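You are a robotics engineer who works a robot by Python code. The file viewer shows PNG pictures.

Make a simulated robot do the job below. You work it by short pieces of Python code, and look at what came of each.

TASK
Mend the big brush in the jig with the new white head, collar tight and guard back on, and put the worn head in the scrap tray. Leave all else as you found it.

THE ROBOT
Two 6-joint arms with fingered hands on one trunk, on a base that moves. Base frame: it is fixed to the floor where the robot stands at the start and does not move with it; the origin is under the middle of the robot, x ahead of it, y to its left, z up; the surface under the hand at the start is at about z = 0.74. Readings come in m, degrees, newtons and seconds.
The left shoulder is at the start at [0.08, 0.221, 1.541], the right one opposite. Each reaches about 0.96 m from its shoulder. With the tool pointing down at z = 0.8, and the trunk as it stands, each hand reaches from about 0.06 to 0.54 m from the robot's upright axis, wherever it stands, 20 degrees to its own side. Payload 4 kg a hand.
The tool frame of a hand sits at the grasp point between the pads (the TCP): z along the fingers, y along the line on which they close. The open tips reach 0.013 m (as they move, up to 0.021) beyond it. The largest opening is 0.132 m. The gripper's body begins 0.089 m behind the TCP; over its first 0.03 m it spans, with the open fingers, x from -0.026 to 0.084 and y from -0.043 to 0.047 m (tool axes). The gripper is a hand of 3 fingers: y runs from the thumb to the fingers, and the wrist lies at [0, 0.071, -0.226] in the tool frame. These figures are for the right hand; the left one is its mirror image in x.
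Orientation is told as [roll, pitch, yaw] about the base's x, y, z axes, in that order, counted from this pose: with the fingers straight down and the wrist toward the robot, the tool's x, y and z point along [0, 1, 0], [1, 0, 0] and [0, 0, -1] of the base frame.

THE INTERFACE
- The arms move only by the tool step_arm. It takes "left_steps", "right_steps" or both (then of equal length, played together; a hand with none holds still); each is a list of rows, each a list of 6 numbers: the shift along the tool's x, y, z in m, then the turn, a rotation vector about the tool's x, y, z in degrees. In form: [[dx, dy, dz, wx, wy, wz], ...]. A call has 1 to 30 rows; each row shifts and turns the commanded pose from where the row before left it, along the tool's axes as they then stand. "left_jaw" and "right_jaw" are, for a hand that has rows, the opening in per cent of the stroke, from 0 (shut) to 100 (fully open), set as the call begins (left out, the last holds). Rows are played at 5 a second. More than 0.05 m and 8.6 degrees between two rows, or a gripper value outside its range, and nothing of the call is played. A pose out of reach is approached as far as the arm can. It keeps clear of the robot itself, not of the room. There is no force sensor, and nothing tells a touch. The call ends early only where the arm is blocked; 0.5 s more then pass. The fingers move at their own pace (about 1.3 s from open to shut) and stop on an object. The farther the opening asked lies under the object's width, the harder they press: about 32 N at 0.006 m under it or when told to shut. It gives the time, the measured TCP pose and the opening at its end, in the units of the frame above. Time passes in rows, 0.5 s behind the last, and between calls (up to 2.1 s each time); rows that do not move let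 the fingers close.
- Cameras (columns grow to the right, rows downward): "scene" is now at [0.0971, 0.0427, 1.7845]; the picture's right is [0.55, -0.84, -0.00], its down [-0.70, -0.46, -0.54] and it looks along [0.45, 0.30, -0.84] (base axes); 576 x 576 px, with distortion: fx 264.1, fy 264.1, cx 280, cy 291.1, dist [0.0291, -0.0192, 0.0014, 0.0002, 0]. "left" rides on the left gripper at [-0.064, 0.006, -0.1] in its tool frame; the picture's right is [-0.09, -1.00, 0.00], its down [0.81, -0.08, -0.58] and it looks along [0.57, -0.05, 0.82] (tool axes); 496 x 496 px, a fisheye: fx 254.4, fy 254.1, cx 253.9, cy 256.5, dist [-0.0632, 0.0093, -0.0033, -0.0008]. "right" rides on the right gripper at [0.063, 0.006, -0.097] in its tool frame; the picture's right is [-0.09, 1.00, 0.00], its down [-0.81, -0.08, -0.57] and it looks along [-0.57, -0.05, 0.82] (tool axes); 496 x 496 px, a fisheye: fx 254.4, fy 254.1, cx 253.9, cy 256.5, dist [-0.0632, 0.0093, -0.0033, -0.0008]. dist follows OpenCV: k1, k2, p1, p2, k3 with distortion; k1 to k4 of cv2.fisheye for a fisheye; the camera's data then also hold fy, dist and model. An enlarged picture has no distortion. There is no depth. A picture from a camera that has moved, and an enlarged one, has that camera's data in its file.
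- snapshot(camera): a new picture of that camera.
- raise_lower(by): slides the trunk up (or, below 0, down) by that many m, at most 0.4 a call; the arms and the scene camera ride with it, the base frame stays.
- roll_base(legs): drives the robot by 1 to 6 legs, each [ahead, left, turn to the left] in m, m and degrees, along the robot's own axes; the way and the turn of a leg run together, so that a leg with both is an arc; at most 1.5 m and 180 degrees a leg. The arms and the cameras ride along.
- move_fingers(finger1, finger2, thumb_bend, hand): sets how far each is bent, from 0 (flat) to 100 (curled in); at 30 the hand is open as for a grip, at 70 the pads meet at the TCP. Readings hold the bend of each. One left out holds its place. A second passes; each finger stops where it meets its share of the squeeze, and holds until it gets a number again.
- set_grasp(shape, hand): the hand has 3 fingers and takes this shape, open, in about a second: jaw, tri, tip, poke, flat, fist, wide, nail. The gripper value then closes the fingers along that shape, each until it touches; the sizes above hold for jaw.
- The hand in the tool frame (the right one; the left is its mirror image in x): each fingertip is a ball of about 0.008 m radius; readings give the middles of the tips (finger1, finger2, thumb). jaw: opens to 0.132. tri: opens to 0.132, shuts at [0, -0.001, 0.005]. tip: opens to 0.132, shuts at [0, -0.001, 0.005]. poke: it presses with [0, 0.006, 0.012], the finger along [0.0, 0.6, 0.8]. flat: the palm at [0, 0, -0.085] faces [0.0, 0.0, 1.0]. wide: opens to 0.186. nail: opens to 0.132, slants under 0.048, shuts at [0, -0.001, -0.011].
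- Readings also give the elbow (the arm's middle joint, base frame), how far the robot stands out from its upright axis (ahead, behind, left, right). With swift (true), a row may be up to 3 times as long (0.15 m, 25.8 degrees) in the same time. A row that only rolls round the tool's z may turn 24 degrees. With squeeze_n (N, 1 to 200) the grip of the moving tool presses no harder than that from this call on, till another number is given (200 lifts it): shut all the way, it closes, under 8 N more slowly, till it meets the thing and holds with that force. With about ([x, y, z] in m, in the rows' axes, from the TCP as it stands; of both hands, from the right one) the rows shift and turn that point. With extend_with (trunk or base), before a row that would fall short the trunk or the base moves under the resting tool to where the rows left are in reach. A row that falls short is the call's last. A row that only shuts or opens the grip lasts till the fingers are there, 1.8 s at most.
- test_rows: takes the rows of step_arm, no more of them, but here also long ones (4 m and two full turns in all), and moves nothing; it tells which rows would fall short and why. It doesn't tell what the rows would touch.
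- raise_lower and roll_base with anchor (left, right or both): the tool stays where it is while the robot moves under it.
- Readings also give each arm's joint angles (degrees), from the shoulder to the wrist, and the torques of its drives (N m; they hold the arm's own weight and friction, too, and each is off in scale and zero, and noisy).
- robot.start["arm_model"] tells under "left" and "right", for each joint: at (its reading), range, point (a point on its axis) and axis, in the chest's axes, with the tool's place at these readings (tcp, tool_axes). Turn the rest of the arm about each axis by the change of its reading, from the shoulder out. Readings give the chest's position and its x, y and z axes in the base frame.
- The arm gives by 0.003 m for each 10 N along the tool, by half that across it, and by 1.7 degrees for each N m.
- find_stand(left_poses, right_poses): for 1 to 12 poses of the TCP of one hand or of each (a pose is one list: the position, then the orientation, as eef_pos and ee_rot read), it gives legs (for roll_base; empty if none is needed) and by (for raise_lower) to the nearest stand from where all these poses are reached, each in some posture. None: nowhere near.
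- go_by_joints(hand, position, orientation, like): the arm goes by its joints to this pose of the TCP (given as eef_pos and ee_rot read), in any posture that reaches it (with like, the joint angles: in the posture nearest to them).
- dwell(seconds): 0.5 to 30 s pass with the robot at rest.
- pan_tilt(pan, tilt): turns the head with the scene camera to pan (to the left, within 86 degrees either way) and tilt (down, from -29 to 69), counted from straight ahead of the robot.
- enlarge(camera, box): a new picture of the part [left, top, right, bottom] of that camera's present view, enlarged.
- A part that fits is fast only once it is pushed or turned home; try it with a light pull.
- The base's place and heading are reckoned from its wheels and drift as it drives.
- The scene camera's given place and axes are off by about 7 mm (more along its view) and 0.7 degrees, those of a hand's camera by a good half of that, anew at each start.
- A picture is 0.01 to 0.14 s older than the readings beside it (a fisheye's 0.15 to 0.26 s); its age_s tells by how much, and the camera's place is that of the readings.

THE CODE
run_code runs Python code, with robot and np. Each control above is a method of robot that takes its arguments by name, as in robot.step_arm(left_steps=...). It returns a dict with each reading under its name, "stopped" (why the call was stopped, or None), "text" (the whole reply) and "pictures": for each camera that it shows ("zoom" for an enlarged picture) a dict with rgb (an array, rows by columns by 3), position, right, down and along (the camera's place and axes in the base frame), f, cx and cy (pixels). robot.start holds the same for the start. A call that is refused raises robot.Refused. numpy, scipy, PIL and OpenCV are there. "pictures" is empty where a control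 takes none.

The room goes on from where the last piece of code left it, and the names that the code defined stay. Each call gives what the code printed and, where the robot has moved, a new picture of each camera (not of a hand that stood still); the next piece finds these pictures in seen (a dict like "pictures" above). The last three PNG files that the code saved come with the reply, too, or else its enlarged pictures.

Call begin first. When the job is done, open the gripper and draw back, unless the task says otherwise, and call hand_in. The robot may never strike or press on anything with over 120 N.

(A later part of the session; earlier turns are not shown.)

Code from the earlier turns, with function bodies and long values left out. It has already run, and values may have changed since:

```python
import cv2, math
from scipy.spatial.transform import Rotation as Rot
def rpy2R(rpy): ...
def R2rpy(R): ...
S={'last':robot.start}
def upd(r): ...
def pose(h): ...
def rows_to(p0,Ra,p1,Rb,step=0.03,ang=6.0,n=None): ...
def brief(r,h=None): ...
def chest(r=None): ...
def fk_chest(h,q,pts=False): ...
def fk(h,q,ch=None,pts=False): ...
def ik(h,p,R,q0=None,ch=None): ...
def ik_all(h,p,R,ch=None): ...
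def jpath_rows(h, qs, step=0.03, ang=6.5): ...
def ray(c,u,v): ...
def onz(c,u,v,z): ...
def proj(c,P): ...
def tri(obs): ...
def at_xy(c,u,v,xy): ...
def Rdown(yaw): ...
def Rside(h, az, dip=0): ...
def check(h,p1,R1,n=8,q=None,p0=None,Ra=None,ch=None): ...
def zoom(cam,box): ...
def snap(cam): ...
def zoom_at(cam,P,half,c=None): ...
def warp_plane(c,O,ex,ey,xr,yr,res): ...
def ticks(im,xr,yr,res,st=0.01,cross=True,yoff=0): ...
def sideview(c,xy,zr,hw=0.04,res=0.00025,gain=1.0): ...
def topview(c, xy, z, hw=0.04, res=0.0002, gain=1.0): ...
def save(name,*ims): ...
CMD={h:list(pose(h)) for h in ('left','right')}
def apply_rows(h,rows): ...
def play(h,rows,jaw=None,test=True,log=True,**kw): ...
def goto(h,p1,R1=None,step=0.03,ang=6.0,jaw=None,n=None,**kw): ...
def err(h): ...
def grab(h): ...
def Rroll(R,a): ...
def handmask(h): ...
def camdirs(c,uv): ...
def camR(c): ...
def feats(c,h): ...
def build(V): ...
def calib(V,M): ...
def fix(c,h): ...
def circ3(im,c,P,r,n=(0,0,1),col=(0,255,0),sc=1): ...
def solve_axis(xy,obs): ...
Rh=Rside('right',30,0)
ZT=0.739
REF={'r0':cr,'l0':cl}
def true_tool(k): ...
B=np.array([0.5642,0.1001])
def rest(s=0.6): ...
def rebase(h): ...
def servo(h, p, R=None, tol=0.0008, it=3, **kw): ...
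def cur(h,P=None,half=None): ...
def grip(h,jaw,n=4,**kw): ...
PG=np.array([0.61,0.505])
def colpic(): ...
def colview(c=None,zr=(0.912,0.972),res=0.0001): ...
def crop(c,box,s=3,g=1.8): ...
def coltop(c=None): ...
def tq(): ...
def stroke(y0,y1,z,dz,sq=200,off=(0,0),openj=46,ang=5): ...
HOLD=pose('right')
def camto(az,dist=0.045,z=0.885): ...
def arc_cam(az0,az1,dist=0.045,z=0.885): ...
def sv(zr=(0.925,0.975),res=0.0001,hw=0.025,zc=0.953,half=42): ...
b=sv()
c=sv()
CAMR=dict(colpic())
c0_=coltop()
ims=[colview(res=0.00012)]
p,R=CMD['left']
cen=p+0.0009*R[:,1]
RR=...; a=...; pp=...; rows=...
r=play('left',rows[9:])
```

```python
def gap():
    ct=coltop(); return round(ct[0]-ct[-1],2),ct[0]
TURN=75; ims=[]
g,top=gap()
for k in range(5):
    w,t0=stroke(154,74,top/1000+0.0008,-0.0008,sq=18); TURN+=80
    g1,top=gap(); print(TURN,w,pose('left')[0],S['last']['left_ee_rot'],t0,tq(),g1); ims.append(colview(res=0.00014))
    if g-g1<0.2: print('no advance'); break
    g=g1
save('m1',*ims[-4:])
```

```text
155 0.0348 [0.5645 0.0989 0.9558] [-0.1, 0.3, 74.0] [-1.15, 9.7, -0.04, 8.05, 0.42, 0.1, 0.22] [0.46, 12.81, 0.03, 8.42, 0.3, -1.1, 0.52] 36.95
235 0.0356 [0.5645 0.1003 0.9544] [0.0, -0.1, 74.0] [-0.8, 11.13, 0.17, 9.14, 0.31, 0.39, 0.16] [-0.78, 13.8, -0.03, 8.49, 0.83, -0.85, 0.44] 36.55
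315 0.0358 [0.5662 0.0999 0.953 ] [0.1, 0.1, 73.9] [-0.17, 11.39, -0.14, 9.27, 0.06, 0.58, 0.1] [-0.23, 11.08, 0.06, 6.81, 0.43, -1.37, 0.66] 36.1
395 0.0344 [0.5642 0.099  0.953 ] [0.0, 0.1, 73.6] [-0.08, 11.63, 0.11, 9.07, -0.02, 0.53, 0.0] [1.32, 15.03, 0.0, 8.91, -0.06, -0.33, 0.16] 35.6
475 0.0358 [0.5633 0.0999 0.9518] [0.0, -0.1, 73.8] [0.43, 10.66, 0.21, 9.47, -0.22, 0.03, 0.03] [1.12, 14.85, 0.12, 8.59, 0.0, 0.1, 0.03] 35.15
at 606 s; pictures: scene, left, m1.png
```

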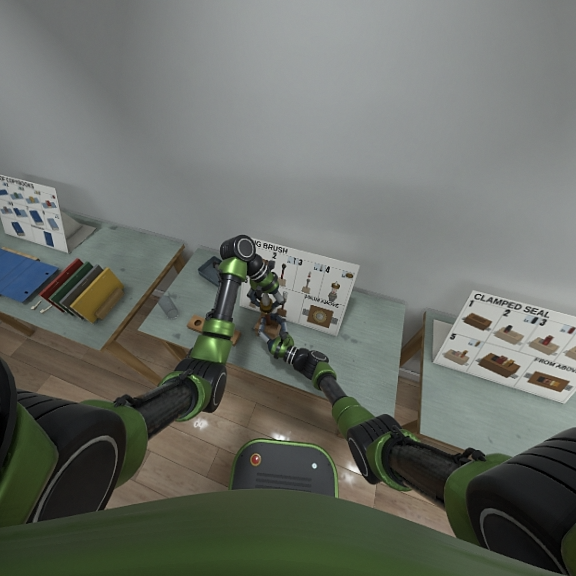

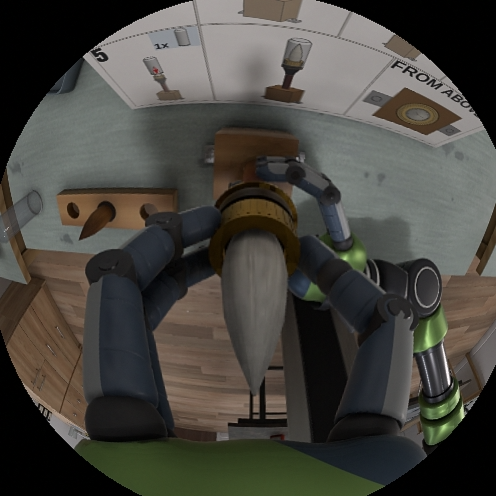

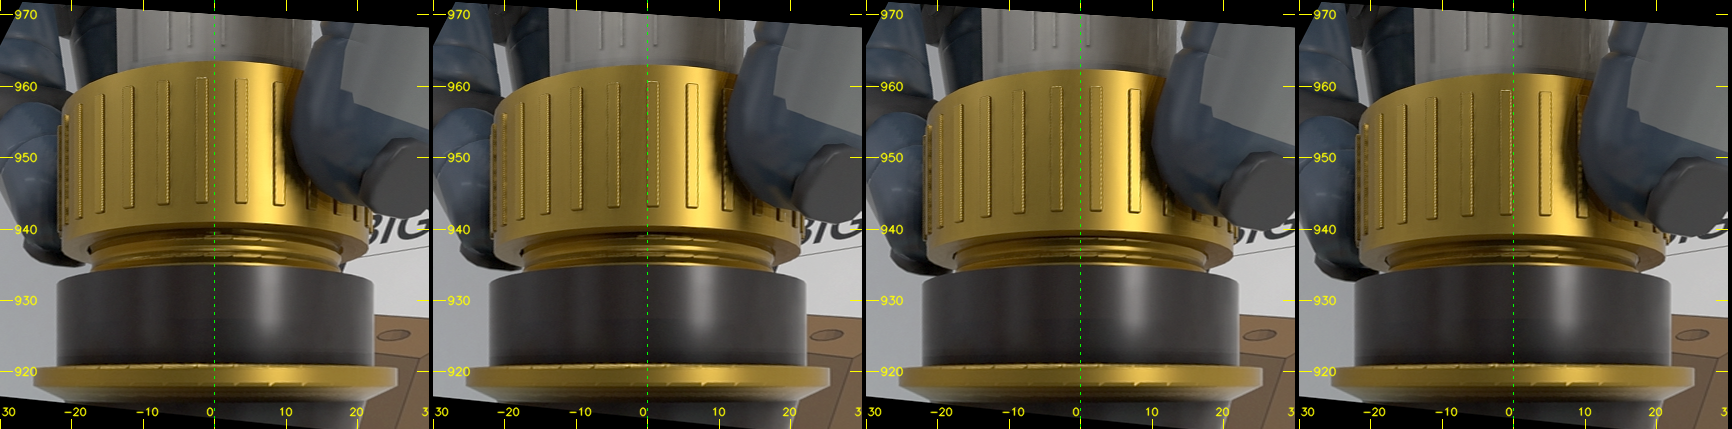

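```python
ims=[]
for k in range(6):
    w,t0=stroke(154,74,top/1000+0.0012,-0.0006,sq=18); TURN+=80
    g1,top=gap(); print(TURN,w,pose('left')[0],S['last']['left_ee_rot'],t0,tq(),g1); ims.append(colview(res=0.00014))
    if g-g1<0.25: print('no advance'); g=g1; break
    g=g1
save('m1',*ims[-4:])
```

```text
555 0.0348 [0.5641 0.098  0.9543] [0.2, 0.1, 74.2] [-0.11, 10.98, 0.19, 9.1, 0.06, 0.34, 0.11] [1.18, 15.51, 0.18, 8.95, 0.11, -0.17, 0.14] 34.7
635 0.0341 [0.5631 0.1001 0.9523] [0.0, -0.2, 74.3] [-0.28, 10.99, 0.1, 9.2, -0.02, 0.16, 0.03] [0.82, 14.56, 0.0, 9.16, 0.28, -1.11, 0.55] 34.25
715 0.0344 [0.5632 0.0988 0.9529] [0.1, -0.3, 74.2] [-0.01, 10.53, 0.09, 8.76, 0.0, 0.22, 0.11] [-1.51, 14.13, 0.11, 8.21, 1.03, 0.21, 0.08] 33.9
795 0.0332 [0.5639 0.0996 0.9531] [-0.1, -0.2, 74.0] [-0.18, 11.26, 0.22, 9.01, 0.07, 0.41, 0.07] [0.86, 14.29, 0.15, 8.76, 0.14, -0.78, 0.38] 33.4
875 0.0351 [0.5637 0.0982 0.9501] [0.1, -0.1, 74.1] [-0.32, 10.57, 0.17, 9.06, 0.11, 0.05, 0.14] [0.32, 15.96, 0.05, 9.35, 0.46, 0.26, -0.01] 32.95
955 0.0357 [0.564  0.0995 0.9505] [0.1, 0.0, 74.0] [-0.37, 10.39, 0.09, 8.89, 0.13, 0.01, 0.18] [0.63, 12.48, 0.2, 7.74, 0.12, -1.0, 0.51] 32.45
at 684 s; pictures: scene, m1.png
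```

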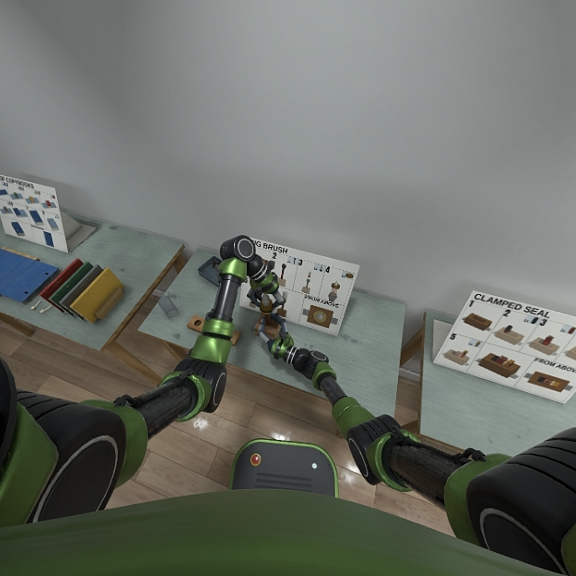

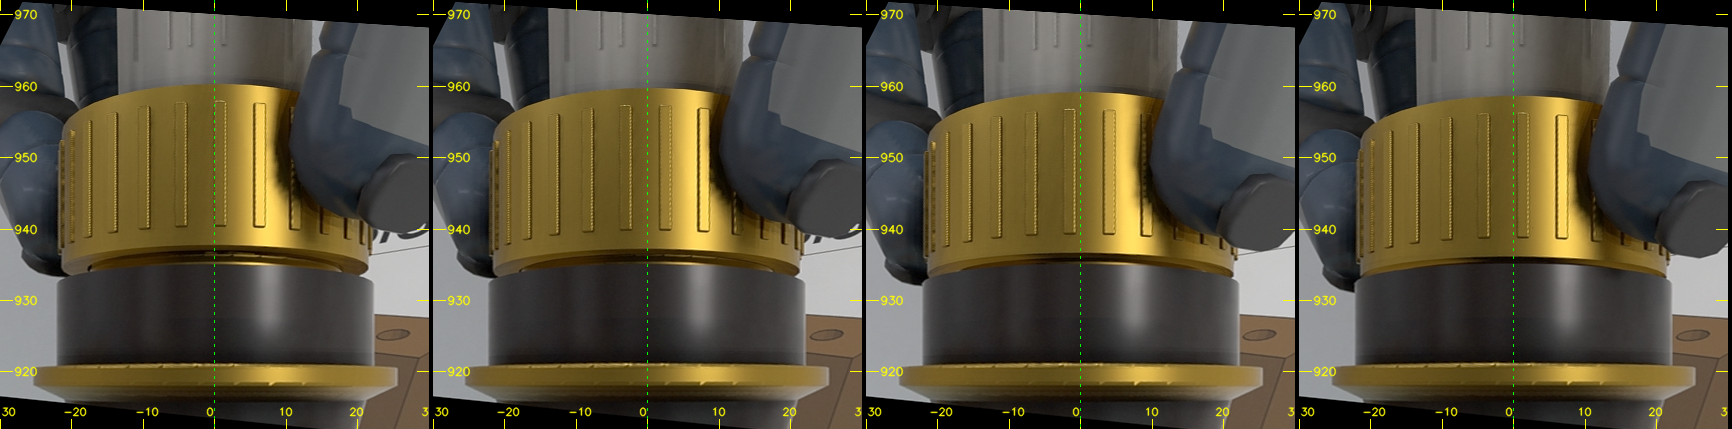

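```python
from scipy.ndimage import gaussian_filter1d as gf
def unroll(c,rad,zr,amax=28):
    d=dict(CAMR); d['rgb']=c['rgb']
    dv=d['position'][:2]-B; a0=np.arctan2(dv[1],dv[0])
    A,Zz=np.meshgrid(a0+np.radians(np.arange(-amax,amax,0.1)),np.arange(zr[0],zr[1],0.0002))
    P=np.c_[B[0]+rad*np.cos(A.ravel()),B[1]+rad*np.sin(A.ravel()),Zz.ravel()]
    uv=proj(d,P).reshape(A.shape+(2,)).astype(np.float32)
    g=cv2.remap(cv2.cvtColor(c['rgb'],cv2.COLOR_RGB2GRAY),uv[...,0],uv[...,1],cv2.INTER_CUBIC).astype(float).mean(0)
    return g
def ribphase(c):
    g=unroll(c,0.0213,(0.937,0.946),24); e=np.abs(gf(g,1.5)-gf(g,10))/gf(g,20)
    a=np.arange(len(e))*0.1
    return np.degrees(np.angle(np.sum(e*np.exp(2j*np.pi*a/12))))/360*12
def headprof(c):
    g=unroll(c,0.0132,(0.959,0.9625),50); return gf(g,3)-gf(g,25)
def shift(a,b):
    cc=np.correlate(b-b.mean(),a-a.mean(),'full'); n=len(a)-1; w=cc[n-300:n+301]; return (np.argmax(w)-300)*0.1
grip('left',46,n=3)
rebase('left'); goto('left',np.r_[B,0.9505],Rdown(152),ang=8); rest()
servo('left',np.r_[B,0.9505],Rdown(152),it=1)
grip('left',0,n=5,squeeze_n=200); print(S['last']['left_grip_width'],tq())
c=colpic(); ph=ribphase(c); hp0=headprof(c); tot=0; stuck=0; PICS=[c]
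for k in range(15):
    play('left',[[0,0,0.00001,0,0,2.5]]*2); rest(0.5)
    c=colpic(); p1=ribphase(c); d=(p1-ph+8)%12-8; ph=p1; tot+=d; PICS.append(c)
    ct=coltop(c)
    print(S['last']['left_ee_rot'],'collar',round(d,1),round(tot,1),'head',round(shift(hp0,headprof(c)),1),'gap',round(ct[0]-ct[-1],2),tq(),S['last']['left_grip_width'])
    stuck=stuck+1 if abs(d)<1.5 else 0
    if stuck>=2 and k>2: break
save('m1',colview(PICS[0]),colview(PICS[-1]))
```

```text
0.0351 [-0.44, 11.23, 0.21, 9.24, 0.17, 0.47, 0.13]
[0.0, -0.3, 147.1] collar -5.8 -5.8 head 0.0 gap 32.5 [-0.35, 11.19, -0.09, 8.78, 0.16, 0.57, 0.06] 0.0351
[-0.2, -0.1, 141.8] collar -4.9 -10.7 head 0.4 gap 32.5 [-1.72, 12.12, 0.15, 9.73, 0.88, 0.24, 0.35] 0.035
[0.2, -0.1, 136.8] collar -5.0 -15.7 head 0.7 gap 32.5 [-1.52, 13.93, 0.07, 10.84, 0.93, 1.22, 0.16] 0.0349
[0.0, -0.1, 131.9] collar -5.1 -20.8 head 0.1 gap 32.4 [-0.3, 14.42, 0.1, 11.18, 0.56, 1.05, 0.02] 0.0343
[-0.1, -0.2, 126.8] collar -5.2 -26.1 head 0.0 gap 32.35 [-0.05, 14.89, 0.16, 11.08, 0.48, 1.03, -0.06] 0.0343
[0.0, -0.3, 121.8] collar -5.2 -31.2 head 0.0 gap 32.35 [0.16, 16.29, -0.01, 12.23, 0.63, 1.05, -0.06] 0.0341
[0.2, -0.1, 116.8] collar -4.7 -35.9 head 0.0 gap 32.3 [0.36, 14.78, 0.11, 10.19, 0.42, 0.76, -0.05] 0.0343
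[-0.2, -0.2, 112.0] collar -4.5 -40.4 head 0.7 gap 32.3 [-1.58, 13.97, 0.27, 9.97, 1.18, 0.71, 0.14] 0.0345
[-0.1, -0.3, 106.9] collar -5.1 -45.6 head 0.5 gap 32.3 [-1.95, 14.29, -0.01, 9.92, 1.39, 0.37, 0.23] 0.0348
[-0.1, -0.3, 102.2] collar -4.9 -50.5 head 0.5 gap 32.3 [-2.07, 13.67, 0.08, 9.42, 1.44, 0.13, 0.26] 0.0348
[0.0, 0.0, 97.0] collar -5.2 -55.6 head 0.7 gap 32.25 [-1.87, 16.05, 0.05, 10.49, 1.59, 0.59, 0.11] 0.0348
[0.2, -0.1, 91.9] collar -4.8 -60.4 head 0.5 gap 32.25 [-2.22, 14.36, 0.11, 9.25, 1.57, 0.06, 0.25] 0.0348
[0.2, -0.2, 87.2] collar -5.1 -65.5 head 0.7 gap 32.2 [-2.06, 16.65, 0.16, 10.26, 1.6, 0.53, 0.02] 0.0344
[0.2, -0.3, 81.8] collar -5.1 -70.6 head 0.5 gap 32.15 [-1.58, 16.72, 0.12, 10.32, 1.39, 0.45, 0.02] 0.0344
[0.1, -0.3, 76.9] collar -4.9 -75.5 head 0.2 gap 32.1 [-0.45, 17.22, 0.13, 10.26, 0.96, 0.38, -0.07] 0.0344
at 717 s; pictures: scene, left, m1.png
```

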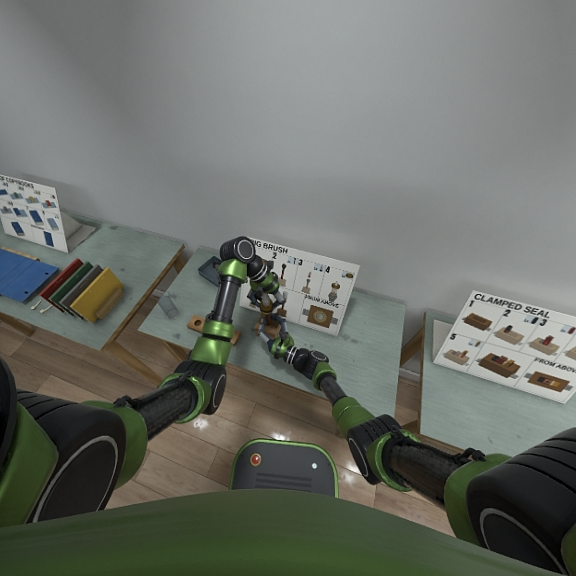

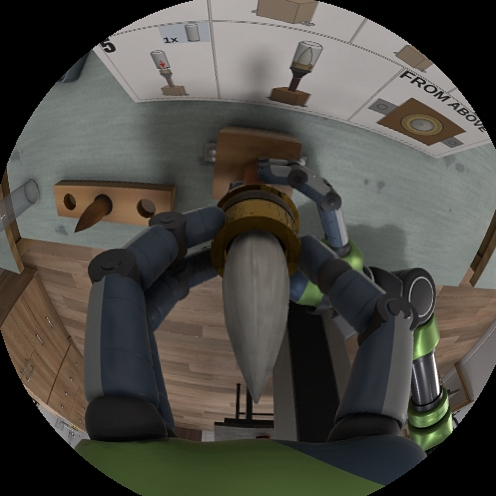

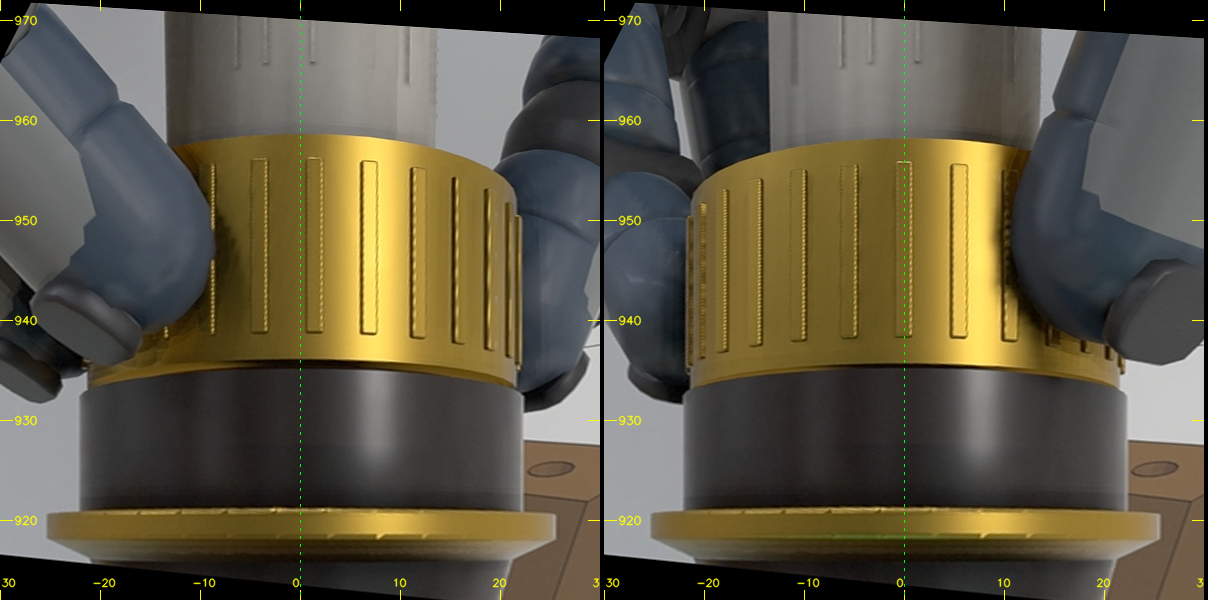

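```python
def fine_stroke(nmax=15,need=2,y0=152):
    global PICS
    grip('left',46,n=3)
    rebase('left'); goto('left',np.r_[B,0.9500],Rdown(y0),ang=8); rest()
    servo('left',np.r_[B,0.9500],Rdown(y0),it=1)
    grip('left',0,n=5,squeeze_n=200); print(S['last']['left_grip_width'],tq())
    c=colpic(); ph=ribphase(c); tot=0; stuck=0; PICS=[c]; print('phase',round(ph,1))
    for k in range(nmax):
        play('left',[[0,0,0.00003,0,0,2.5]]*2); rest(0.5)
        c=colpic(); p1=ribphase(c); d=(p1-ph+8)%12-8; ph=p1; tot+=d; PICS.append(c)
        ct=coltop(c); hs=shift(hp0,headprof(c))
        print(S['last']['left_ee_rot'],'collar',round(d,1),round(tot,1),'head',round(hs,1),'gap',round(ct[0]-ct[-1],2),tq(),S['last']['left_grip_width'],'R',S['last']['right_joint torques'][4:])
        stuck=stuck+1 if abs(d)<1.5 else 0
        if stuck>=need or abs(hs)>4: break
    print('phase',round(ph,1))
fine_stroke()
save('m1',colview(PICS[0]),colview(PICS[-1]))
```

```text
0.0357 [-1.18, 10.92, 0.16, 9.14, 0.47, 0.38, 0.27]
phase 0.0
[0.1, -0.3, 146.9] collar -5.5 -5.5 head -1.3 gap 32.05 [0.73, 11.26, 0.16, 9.49, -0.2, 0.28, -0.03] 0.0357 R [0.23, -0.63, 0.18]
[-0.1, -0.2, 141.7] collar -4.6 -10.1 head -0.9 gap 32.05 [0.28, 12.6, 0.19, 9.81, 0.06, 0.68, -0.03] 0.0356 R [0.14, -0.84, 0.12]
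[0.1, -0.1, 137.2] collar -5.5 -15.6 head -0.8 gap 32.0 [0.19, 13.05, 0.06, 10.06, 0.19, 0.87, 0.01] 0.0356 R [0.18, -0.73, 0.19]
[-0.3, -0.1, 131.9] collar -4.0 -19.6 head -1.0 gap 32.05 [0.14, 12.06, 0.05, 9.64, 0.31, 0.11, 0.12] 0.0356 R [0.05, -0.59, 0.2]
[0.0, -0.2, 127.1] collar -5.3 -24.9 head -1.4 gap 31.9 [1.16, 12.19, 0.15, 9.5, -0.24, 0.0, -0.01] 0.0356 R [0.26, -0.52, 0.26]
[0.1, -0.4, 121.9] collar -4.9 -29.8 head -1.3 gap 31.95 [1.15, 12.76, -0.03, 9.59, -0.15, 0.03, 0.01] 0.0356 R [0.23, -0.65, 0.11]
[0.0, -0.2, 117.2] collar -3.0 -32.9 head -1.3 gap 31.9 [1.34, 13.36, 0.0, 9.51, -0.11, 0.11, -0.05] 0.0356 R [0.24, -0.62, 0.23]
[0.0, -0.2, 112.1] collar -4.6 -37.4 head -1.7 gap 31.85 [2.54, 13.03, 0.19, 9.51, -0.63, -0.19, -0.15] 0.0356 R [0.27, -0.61, 0.15]
[0.2, -0.1, 107.2] collar -4.4 -41.8 head -1.6 gap 31.8 [3.02, 14.53, 0.12, 9.58, -0.77, 0.04, -0.3] 0.0356 R [0.3, -0.6, 0.1]
[0.1, 0.2, 102.4] collar -4.3 -46.1 head -1.6 gap 31.8 [3.06, 14.41, 0.22, 9.32, -0.64, -0.01, -0.34] 0.0356 R [0.34, -0.67, 0.12]
[-0.1, 0.0, 97.5] collar -3.1 -49.2 head -1.6 gap 31.8 [2.4, 15.11, 0.11, 10.07, -0.31, -0.13, -0.22] 0.0356 R [0.28, -0.48, 0.16]
[0.3, 0.3, 92.5] collar -4.2 -53.4 head -1.5 gap 31.75 [2.48, 15.89, 0.11, 9.84, -0.38, -0.09, -0.27] 0.0354 R [0.25, -0.6, 0.17]
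[0.2, 0.3, 87.3] collar -3.9 -57.3 head -1.1 gap 31.75 [1.65, 16.44, 0.11, 10.12, -0.01, 0.16, -0.31] 0.0352 R [0.27, -0.69, 0.17]
[0.2, 0.2, 82.6] collar 0.2 -57.1 head -0.6 gap 31.7 [1.73, 17.54, -0.01, 10.06, -0.06, 0.6, -0.73] 0.0354 R [0.19, -0.91, 0.11]
[0.5, 0.3, 77.8] collar 0.4 -56.8 head -0.5 gap 31.7 [2.09, 18.74, 0.18, 10.48, -0.3, 0.82, -1.03] 0.0347 R [0.19, -0.98, 0.06]
phase 3.3
at 750 s; pictures: scene, m1.png
```

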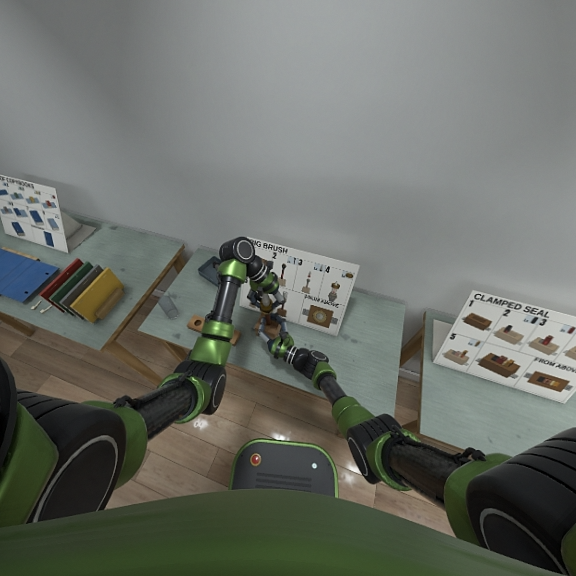

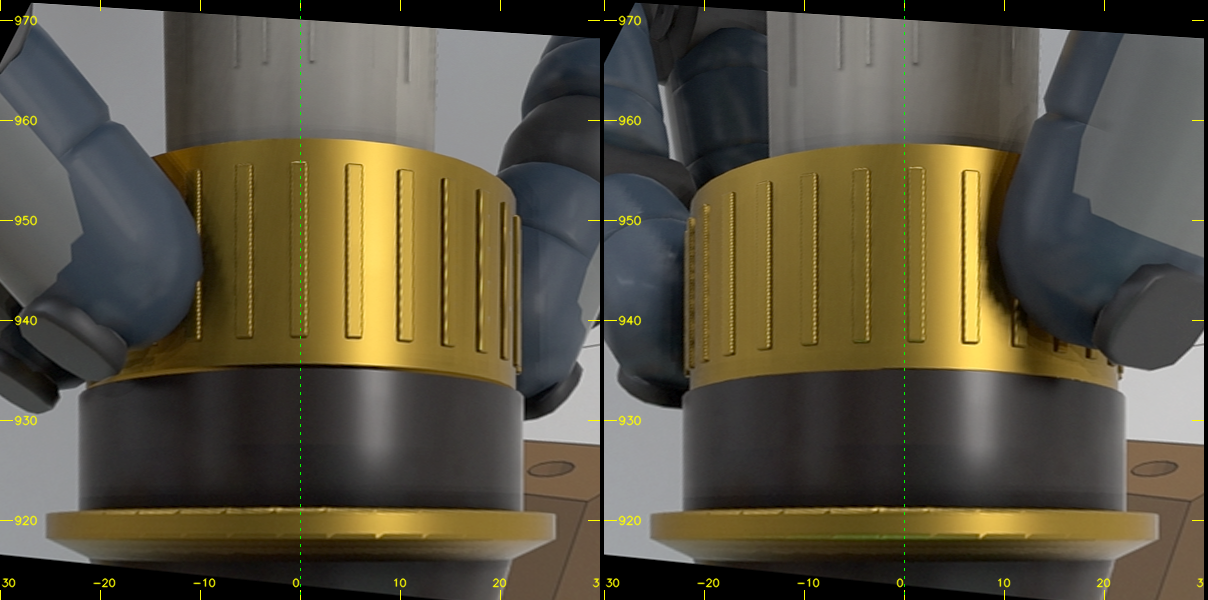

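```python
fine_stroke(nmax=3,need=3,y0=125)
grip('left',46,n=3); rest()
c=colpic(); print('released: phase',round(ribphase(c),1),coltop(c))
wide=fix(zoom('right',[150,0,330,180]),'right')
keep=CAMR; CAMR=dict(wide); print('now (wide)',coltop(wide)); a=colview(wide)
CAMR=dict(REF['col0']); print('first (wide)',coltop(REF['col0'])); b=colview(REF['col0']); CAMR=keep
save('m1',b,a,colview(c))
```

```text
0.0351 [-0.49, 11.64, 0.18, 9.34, 0.57, -0.07, 0.21]
phase 3.0
[-0.3, -0.2, 120.4] collar -0.0 -0.0 head -0.6 gap 31.85 [-0.43, 12.21, -0.01, 9.41, 0.52, -0.01, 0.04] 0.0351 R [0.12, -0.66, 0.2]
[0.1, -0.1, 115.6] collar 0.1 0.1 head -0.3 gap 31.8 [-0.05, 12.97, 0.11, 8.69, 0.26, 0.45, -0.41] 0.0351 R [0.11, -0.85, 0.04]
[0.0, -0.2, 110.8] collar 0.1 0.1 head -0.2 gap 31.75 [0.56, 13.35, -0.13, 8.89, 0.02, 0.76, -0.75] 0.0348 R [0.19, -1.01, 0.06]
phase 3.2
released: phase 3.3 [949.95 931.85 920.7  918.1 ]
now (wide) [949.85 931.75 921.25 918.15]
first (wide) [951.2  932.7  922.05 918.85]
at 767 s; pictures: scene, left, m1.png
```

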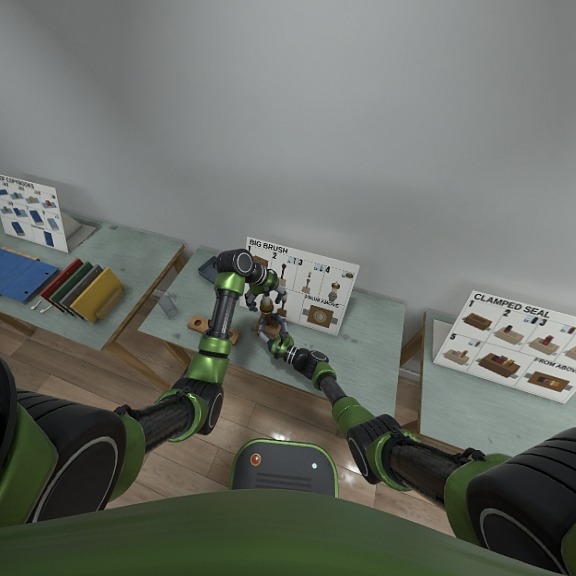

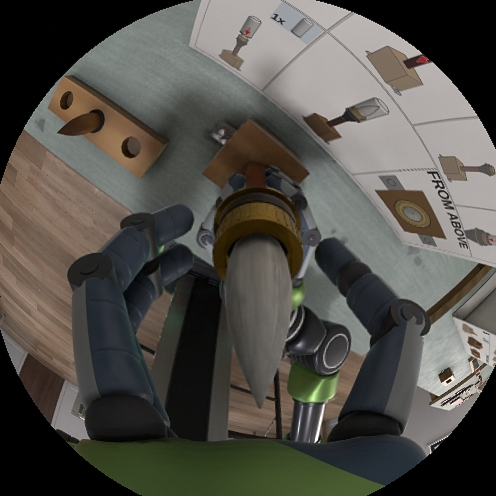

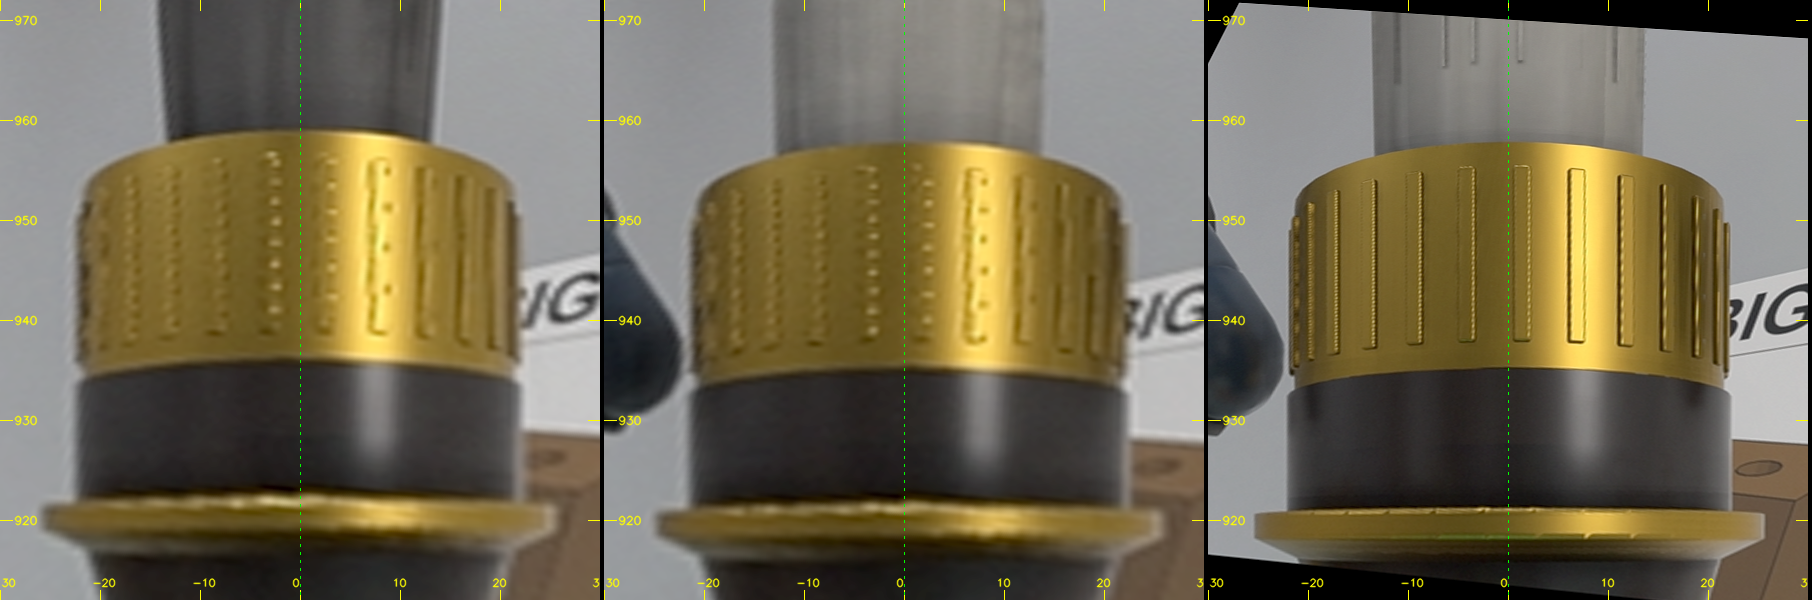

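```python
rebase('left'); r=goto('left',np.r_[B,1.06],Rdown(125),step=0.012)
r=grip('right',20); r=grip('right',45,n=3)
rebase('right'); r=goto('right',CMD['right'][0]-0.042*Rh[:,2],step=0.012); camto(30)
rebase('left')
r=goto('left',np.r_[0.58,0.28,1.07],Rdown(150),step=0.03,jaw=58)
PG2=PG+[-0.0017,-0.0017]
r=goto('left',np.r_[PG2,0.95],Rdown(160),step=0.03)
r=servo('left',np.r_[PG2,0.88],Rdown(160),step=0.02,it=1)
a=cur('left',np.r_[PG2,0.79],70)
r=servo('left',np.r_[PG2,0.827],Rdown(160),step=0.01,it=2); brief(r,'left')
b=cur('left')
save('m1',topview(a,PG2,ZT,res=0.00015,hw=0.04,gain=1.3),topview(a,PG2,ZT+0.111,res=0.00015,hw=0.04,gain=1.3),topview(b,PG2,ZT,res=0.00015,hw=0.04,gain=1.3))
```

```text
left pos [0.608, 0.503, 0.8286] rot [-0.1, 0.3, 159.9] w 0.0752 j [33.6, 29.0, 0.0, 54.7, 36.0, -62.1, 115.1] tq [-0.36, 16.26, 0.13, 8.4, 0.44, 0.2, 0.13]
t 789.7 stopped None
at 790 s; pictures: scene, right, left, m1.png
```

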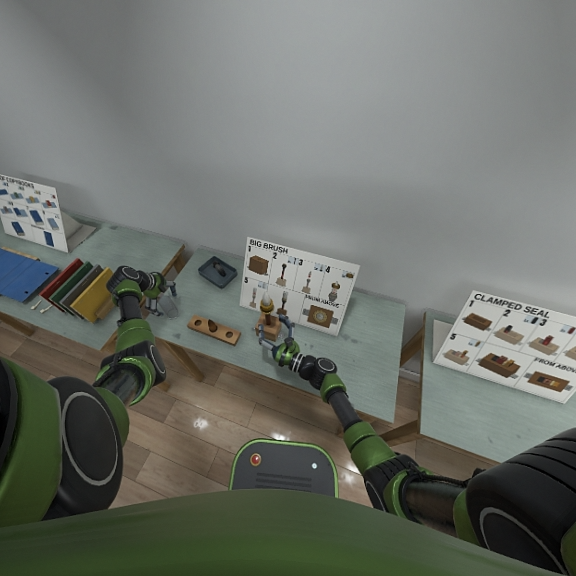

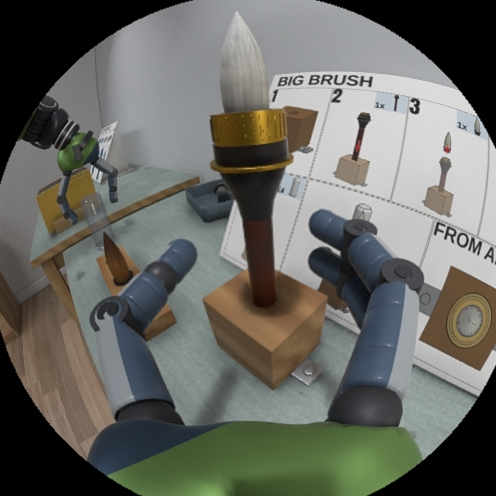

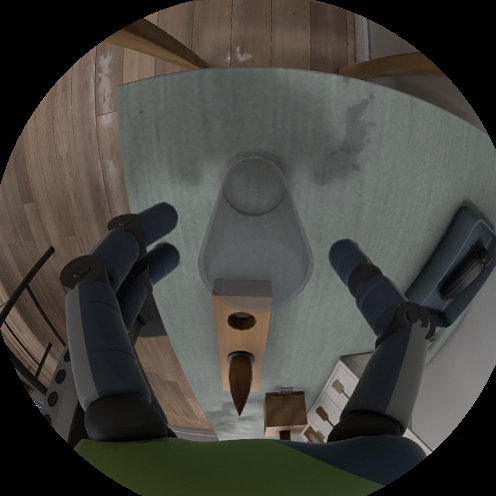

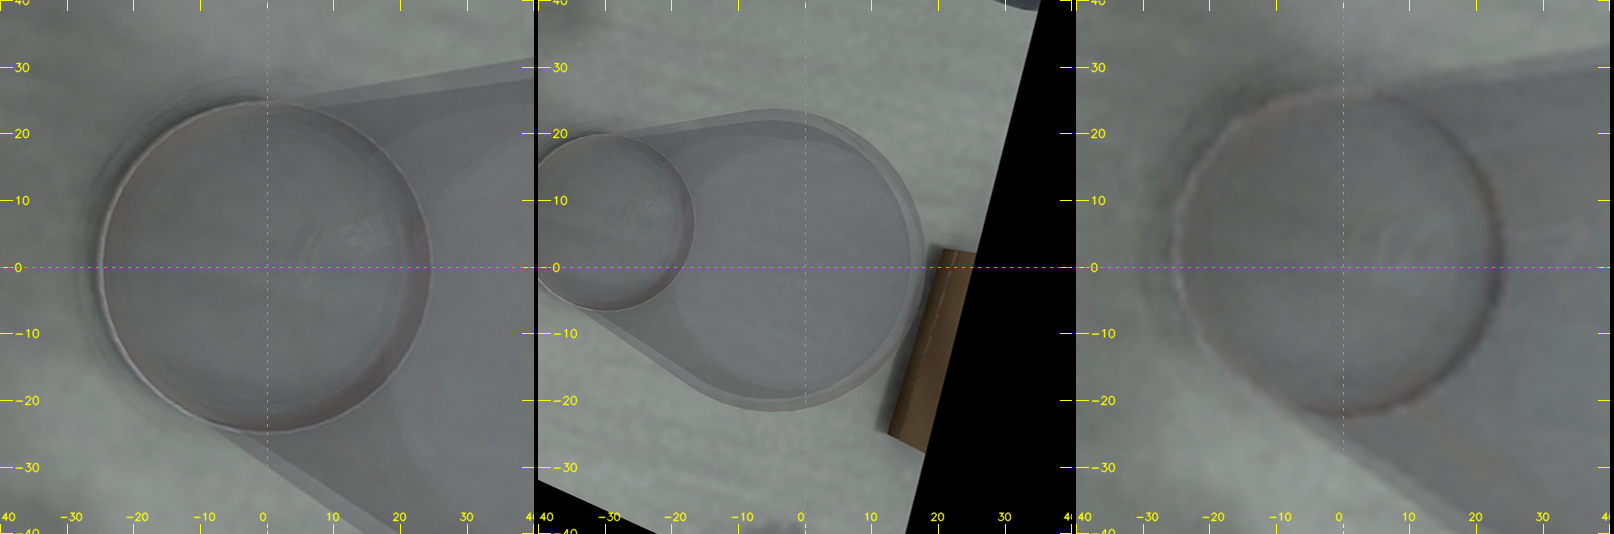

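```python
r=goto('left',CMD['left'][0]+[0.0008,0.0003,-0.0015],n=2); rest()
r=grip('left',39,n=4); r=grip('left',0,n=8,squeeze_n=7); r=grip('left',0,n=4,squeeze_n=22); print(r['left_grip_width'],r['left_fingertips'],pose('left')[0])
GG=pose('left'); a=cur('left')
r=goto('left',CMD['left'][0]+[0,0,0.04],step=0.006); rest(); b=cur('left')
r=goto('left',np.r_[PG2,0.98],Rdown(160),step=0.02)
r=goto('left',np.r_[0.58,0.28,1.125],Rdown(148),step=0.025)
r=goto('left',np.r_[B,1.135],Rdown(130),step=0.02); rest()
r=servo('left',np.r_[B,1.12],Rdown(130),step=0.008,it=1); brief(r,'left')
c=cur('left')
d=sv(zr=(0.97,1.045),res=0.00015,hw=0.035,zc=0.99,half=55)
save('m1',*[crop(i,(170,130,340,330),2.4,1.4) for i in (a,b,c)],d)
```

```text
0.041 [[-0.0119, 0.0296, 0.0054], [0.0121, 0.0274, 0.0046], [-0.0001, -0.0281, 0.0027]] [0.6073 0.501  0.8264]
left pos [0.5643, 0.0995, 1.1198] rot [0.2, -0.1, 130.0] w 0.041 j [-8.7, 24.2, 0.0, 114.7, 26.2, -105.2, 153.3] tq [-0.28, 13.84, 0.25, 7.15, 0.23, 0.44, 0.1]
t 811.1 stopped None
at 811 s; pictures: scene, left, m1.png
```

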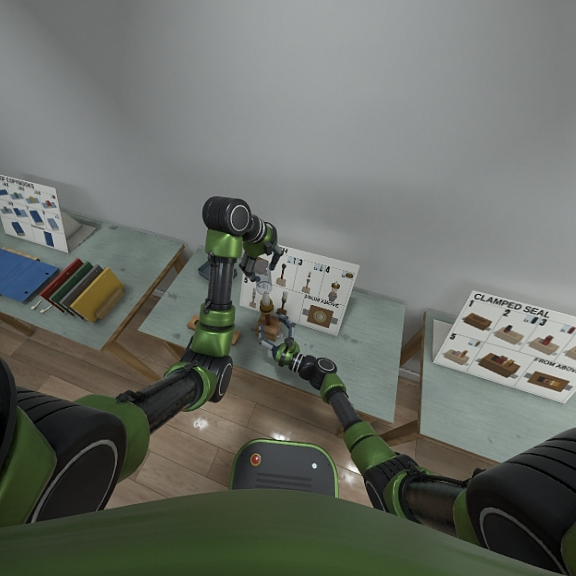

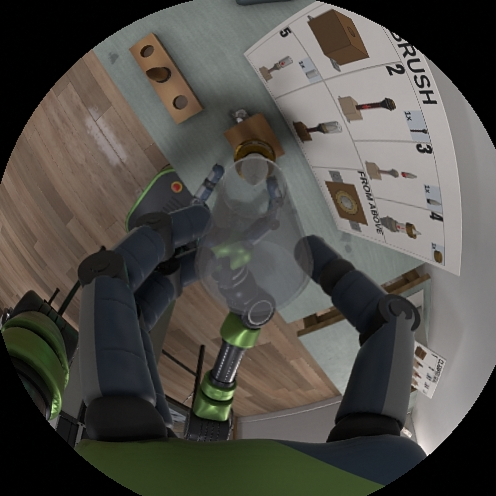

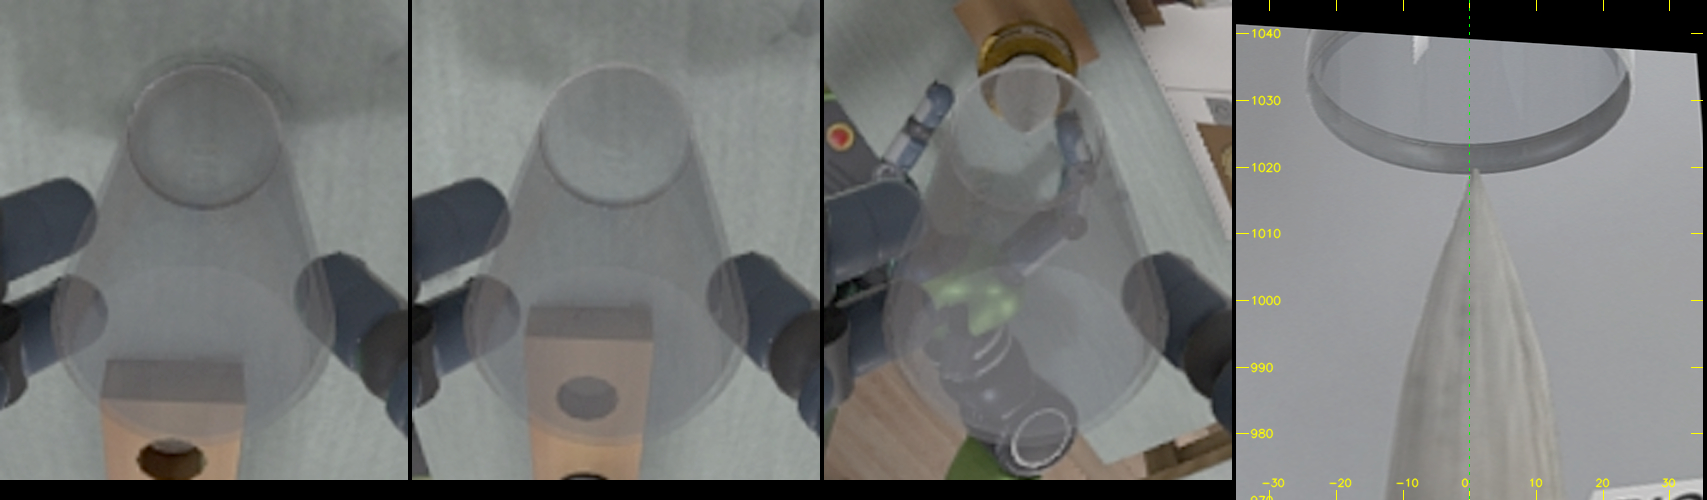

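```python
r=goto('left',np.r_[CMD['left'][0][:2],CMD['left'][0][2]-0.075],step=0.007); rest(); print(pose('left')[0],tq())
def sg(): return sv(zr=(0.912,0.985),res=0.00012,hw=0.033,zc=0.95,half=52)
a=sg(); a2=sv(zr=(0.91,1.04),res=0.00022,hw=0.035,zc=0.975,half=78)
arc_cam(30,60); b=sg(); b2=sv(zr=(0.91,1.04),res=0.00022,hw=0.035,zc=0.975,half=78)
save('m1',a,b,a2,b2)
```

```text
[0.5618 0.0982 1.042 ] [-0.35, 12.33, 0.23, 7.89, 0.31, 0.39, 0.1]
at 817 s; pictures: scene, right, left, m1.png
```

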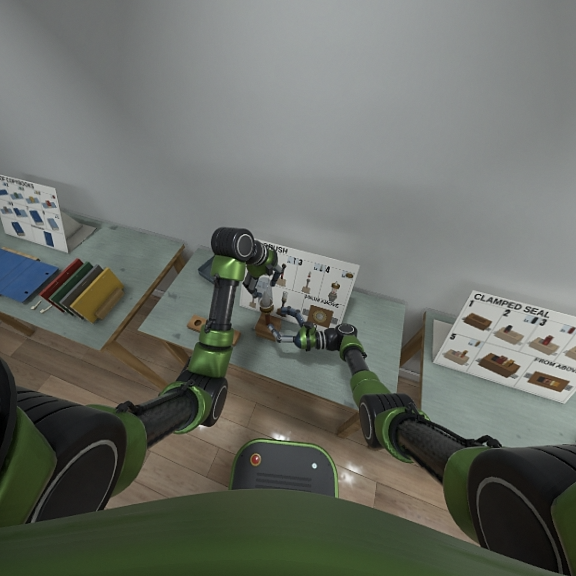

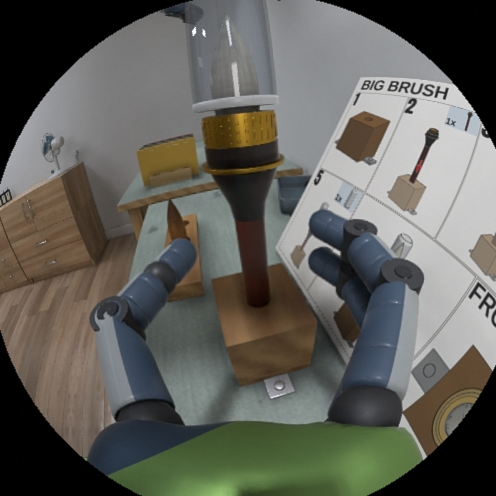

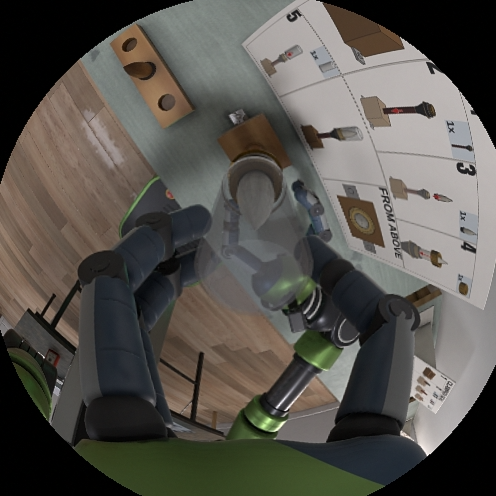

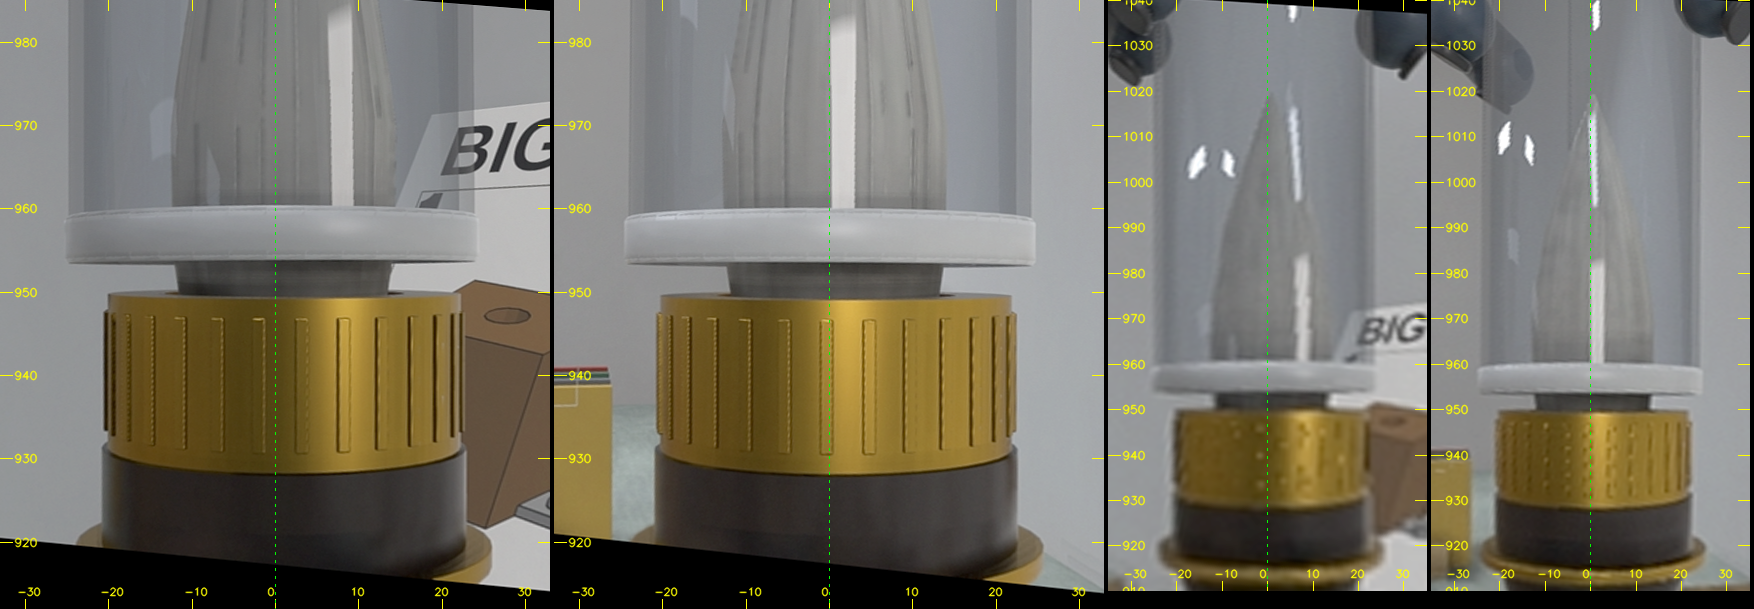

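```python
r=goto('left',CMD['left'][0]+[-0.0001,-0.0018,-0.0012],n=3); rest(); print(pose('left')[0],tq())
b=sg(); arc_cam(60,30); a=sg()
save('m1',a,b)
```

```text
[0.5649 0.0968 1.0417] [-0.33, 12.6, 0.06, 7.93, 0.27, 0.43, 0.11]
at 821 s; pictures: scene, right, m1.png
```

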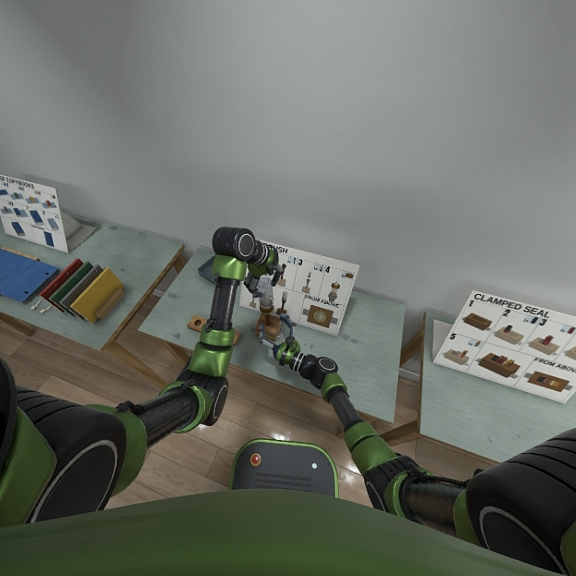

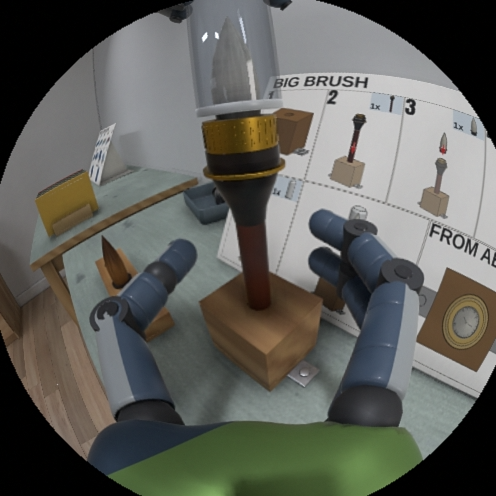

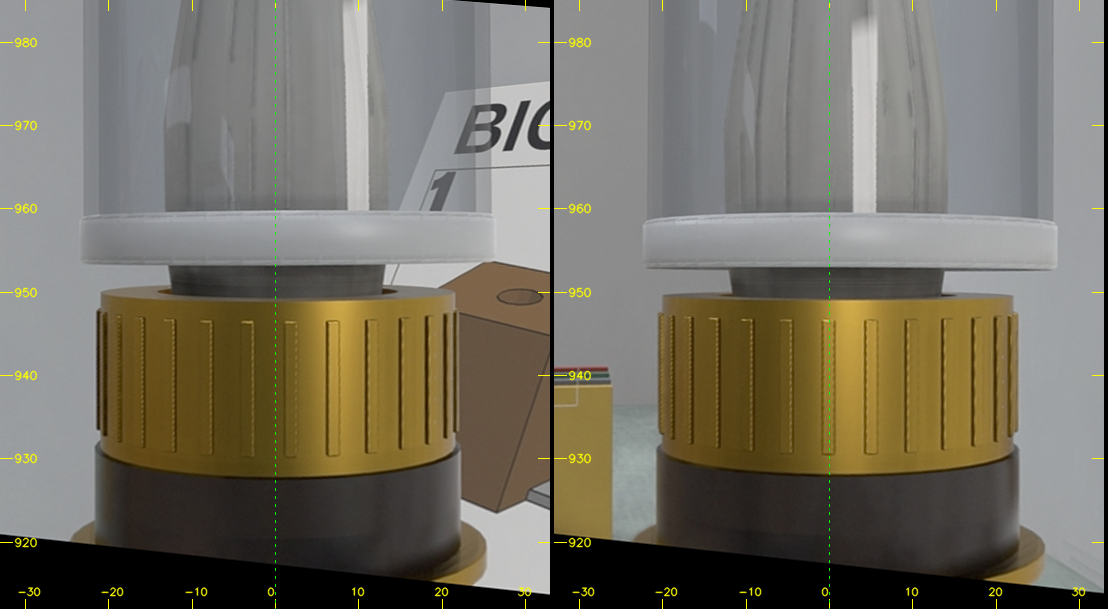

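```python
r=goto('left',CMD['left'][0]+[-0.0013,0.0004,-0.0005],n=3); rest(); print(pose('left')[0],tq())
a=sg(); arc_cam(30,60); b=sg()
save('m1',a,b)
```

```text
[0.5627 0.0972 1.0412] [-0.48, 12.28, 0.07, 8.03, 0.29, 0.44, 0.11]
at 825 s; pictures: scene, right, m1.png
```

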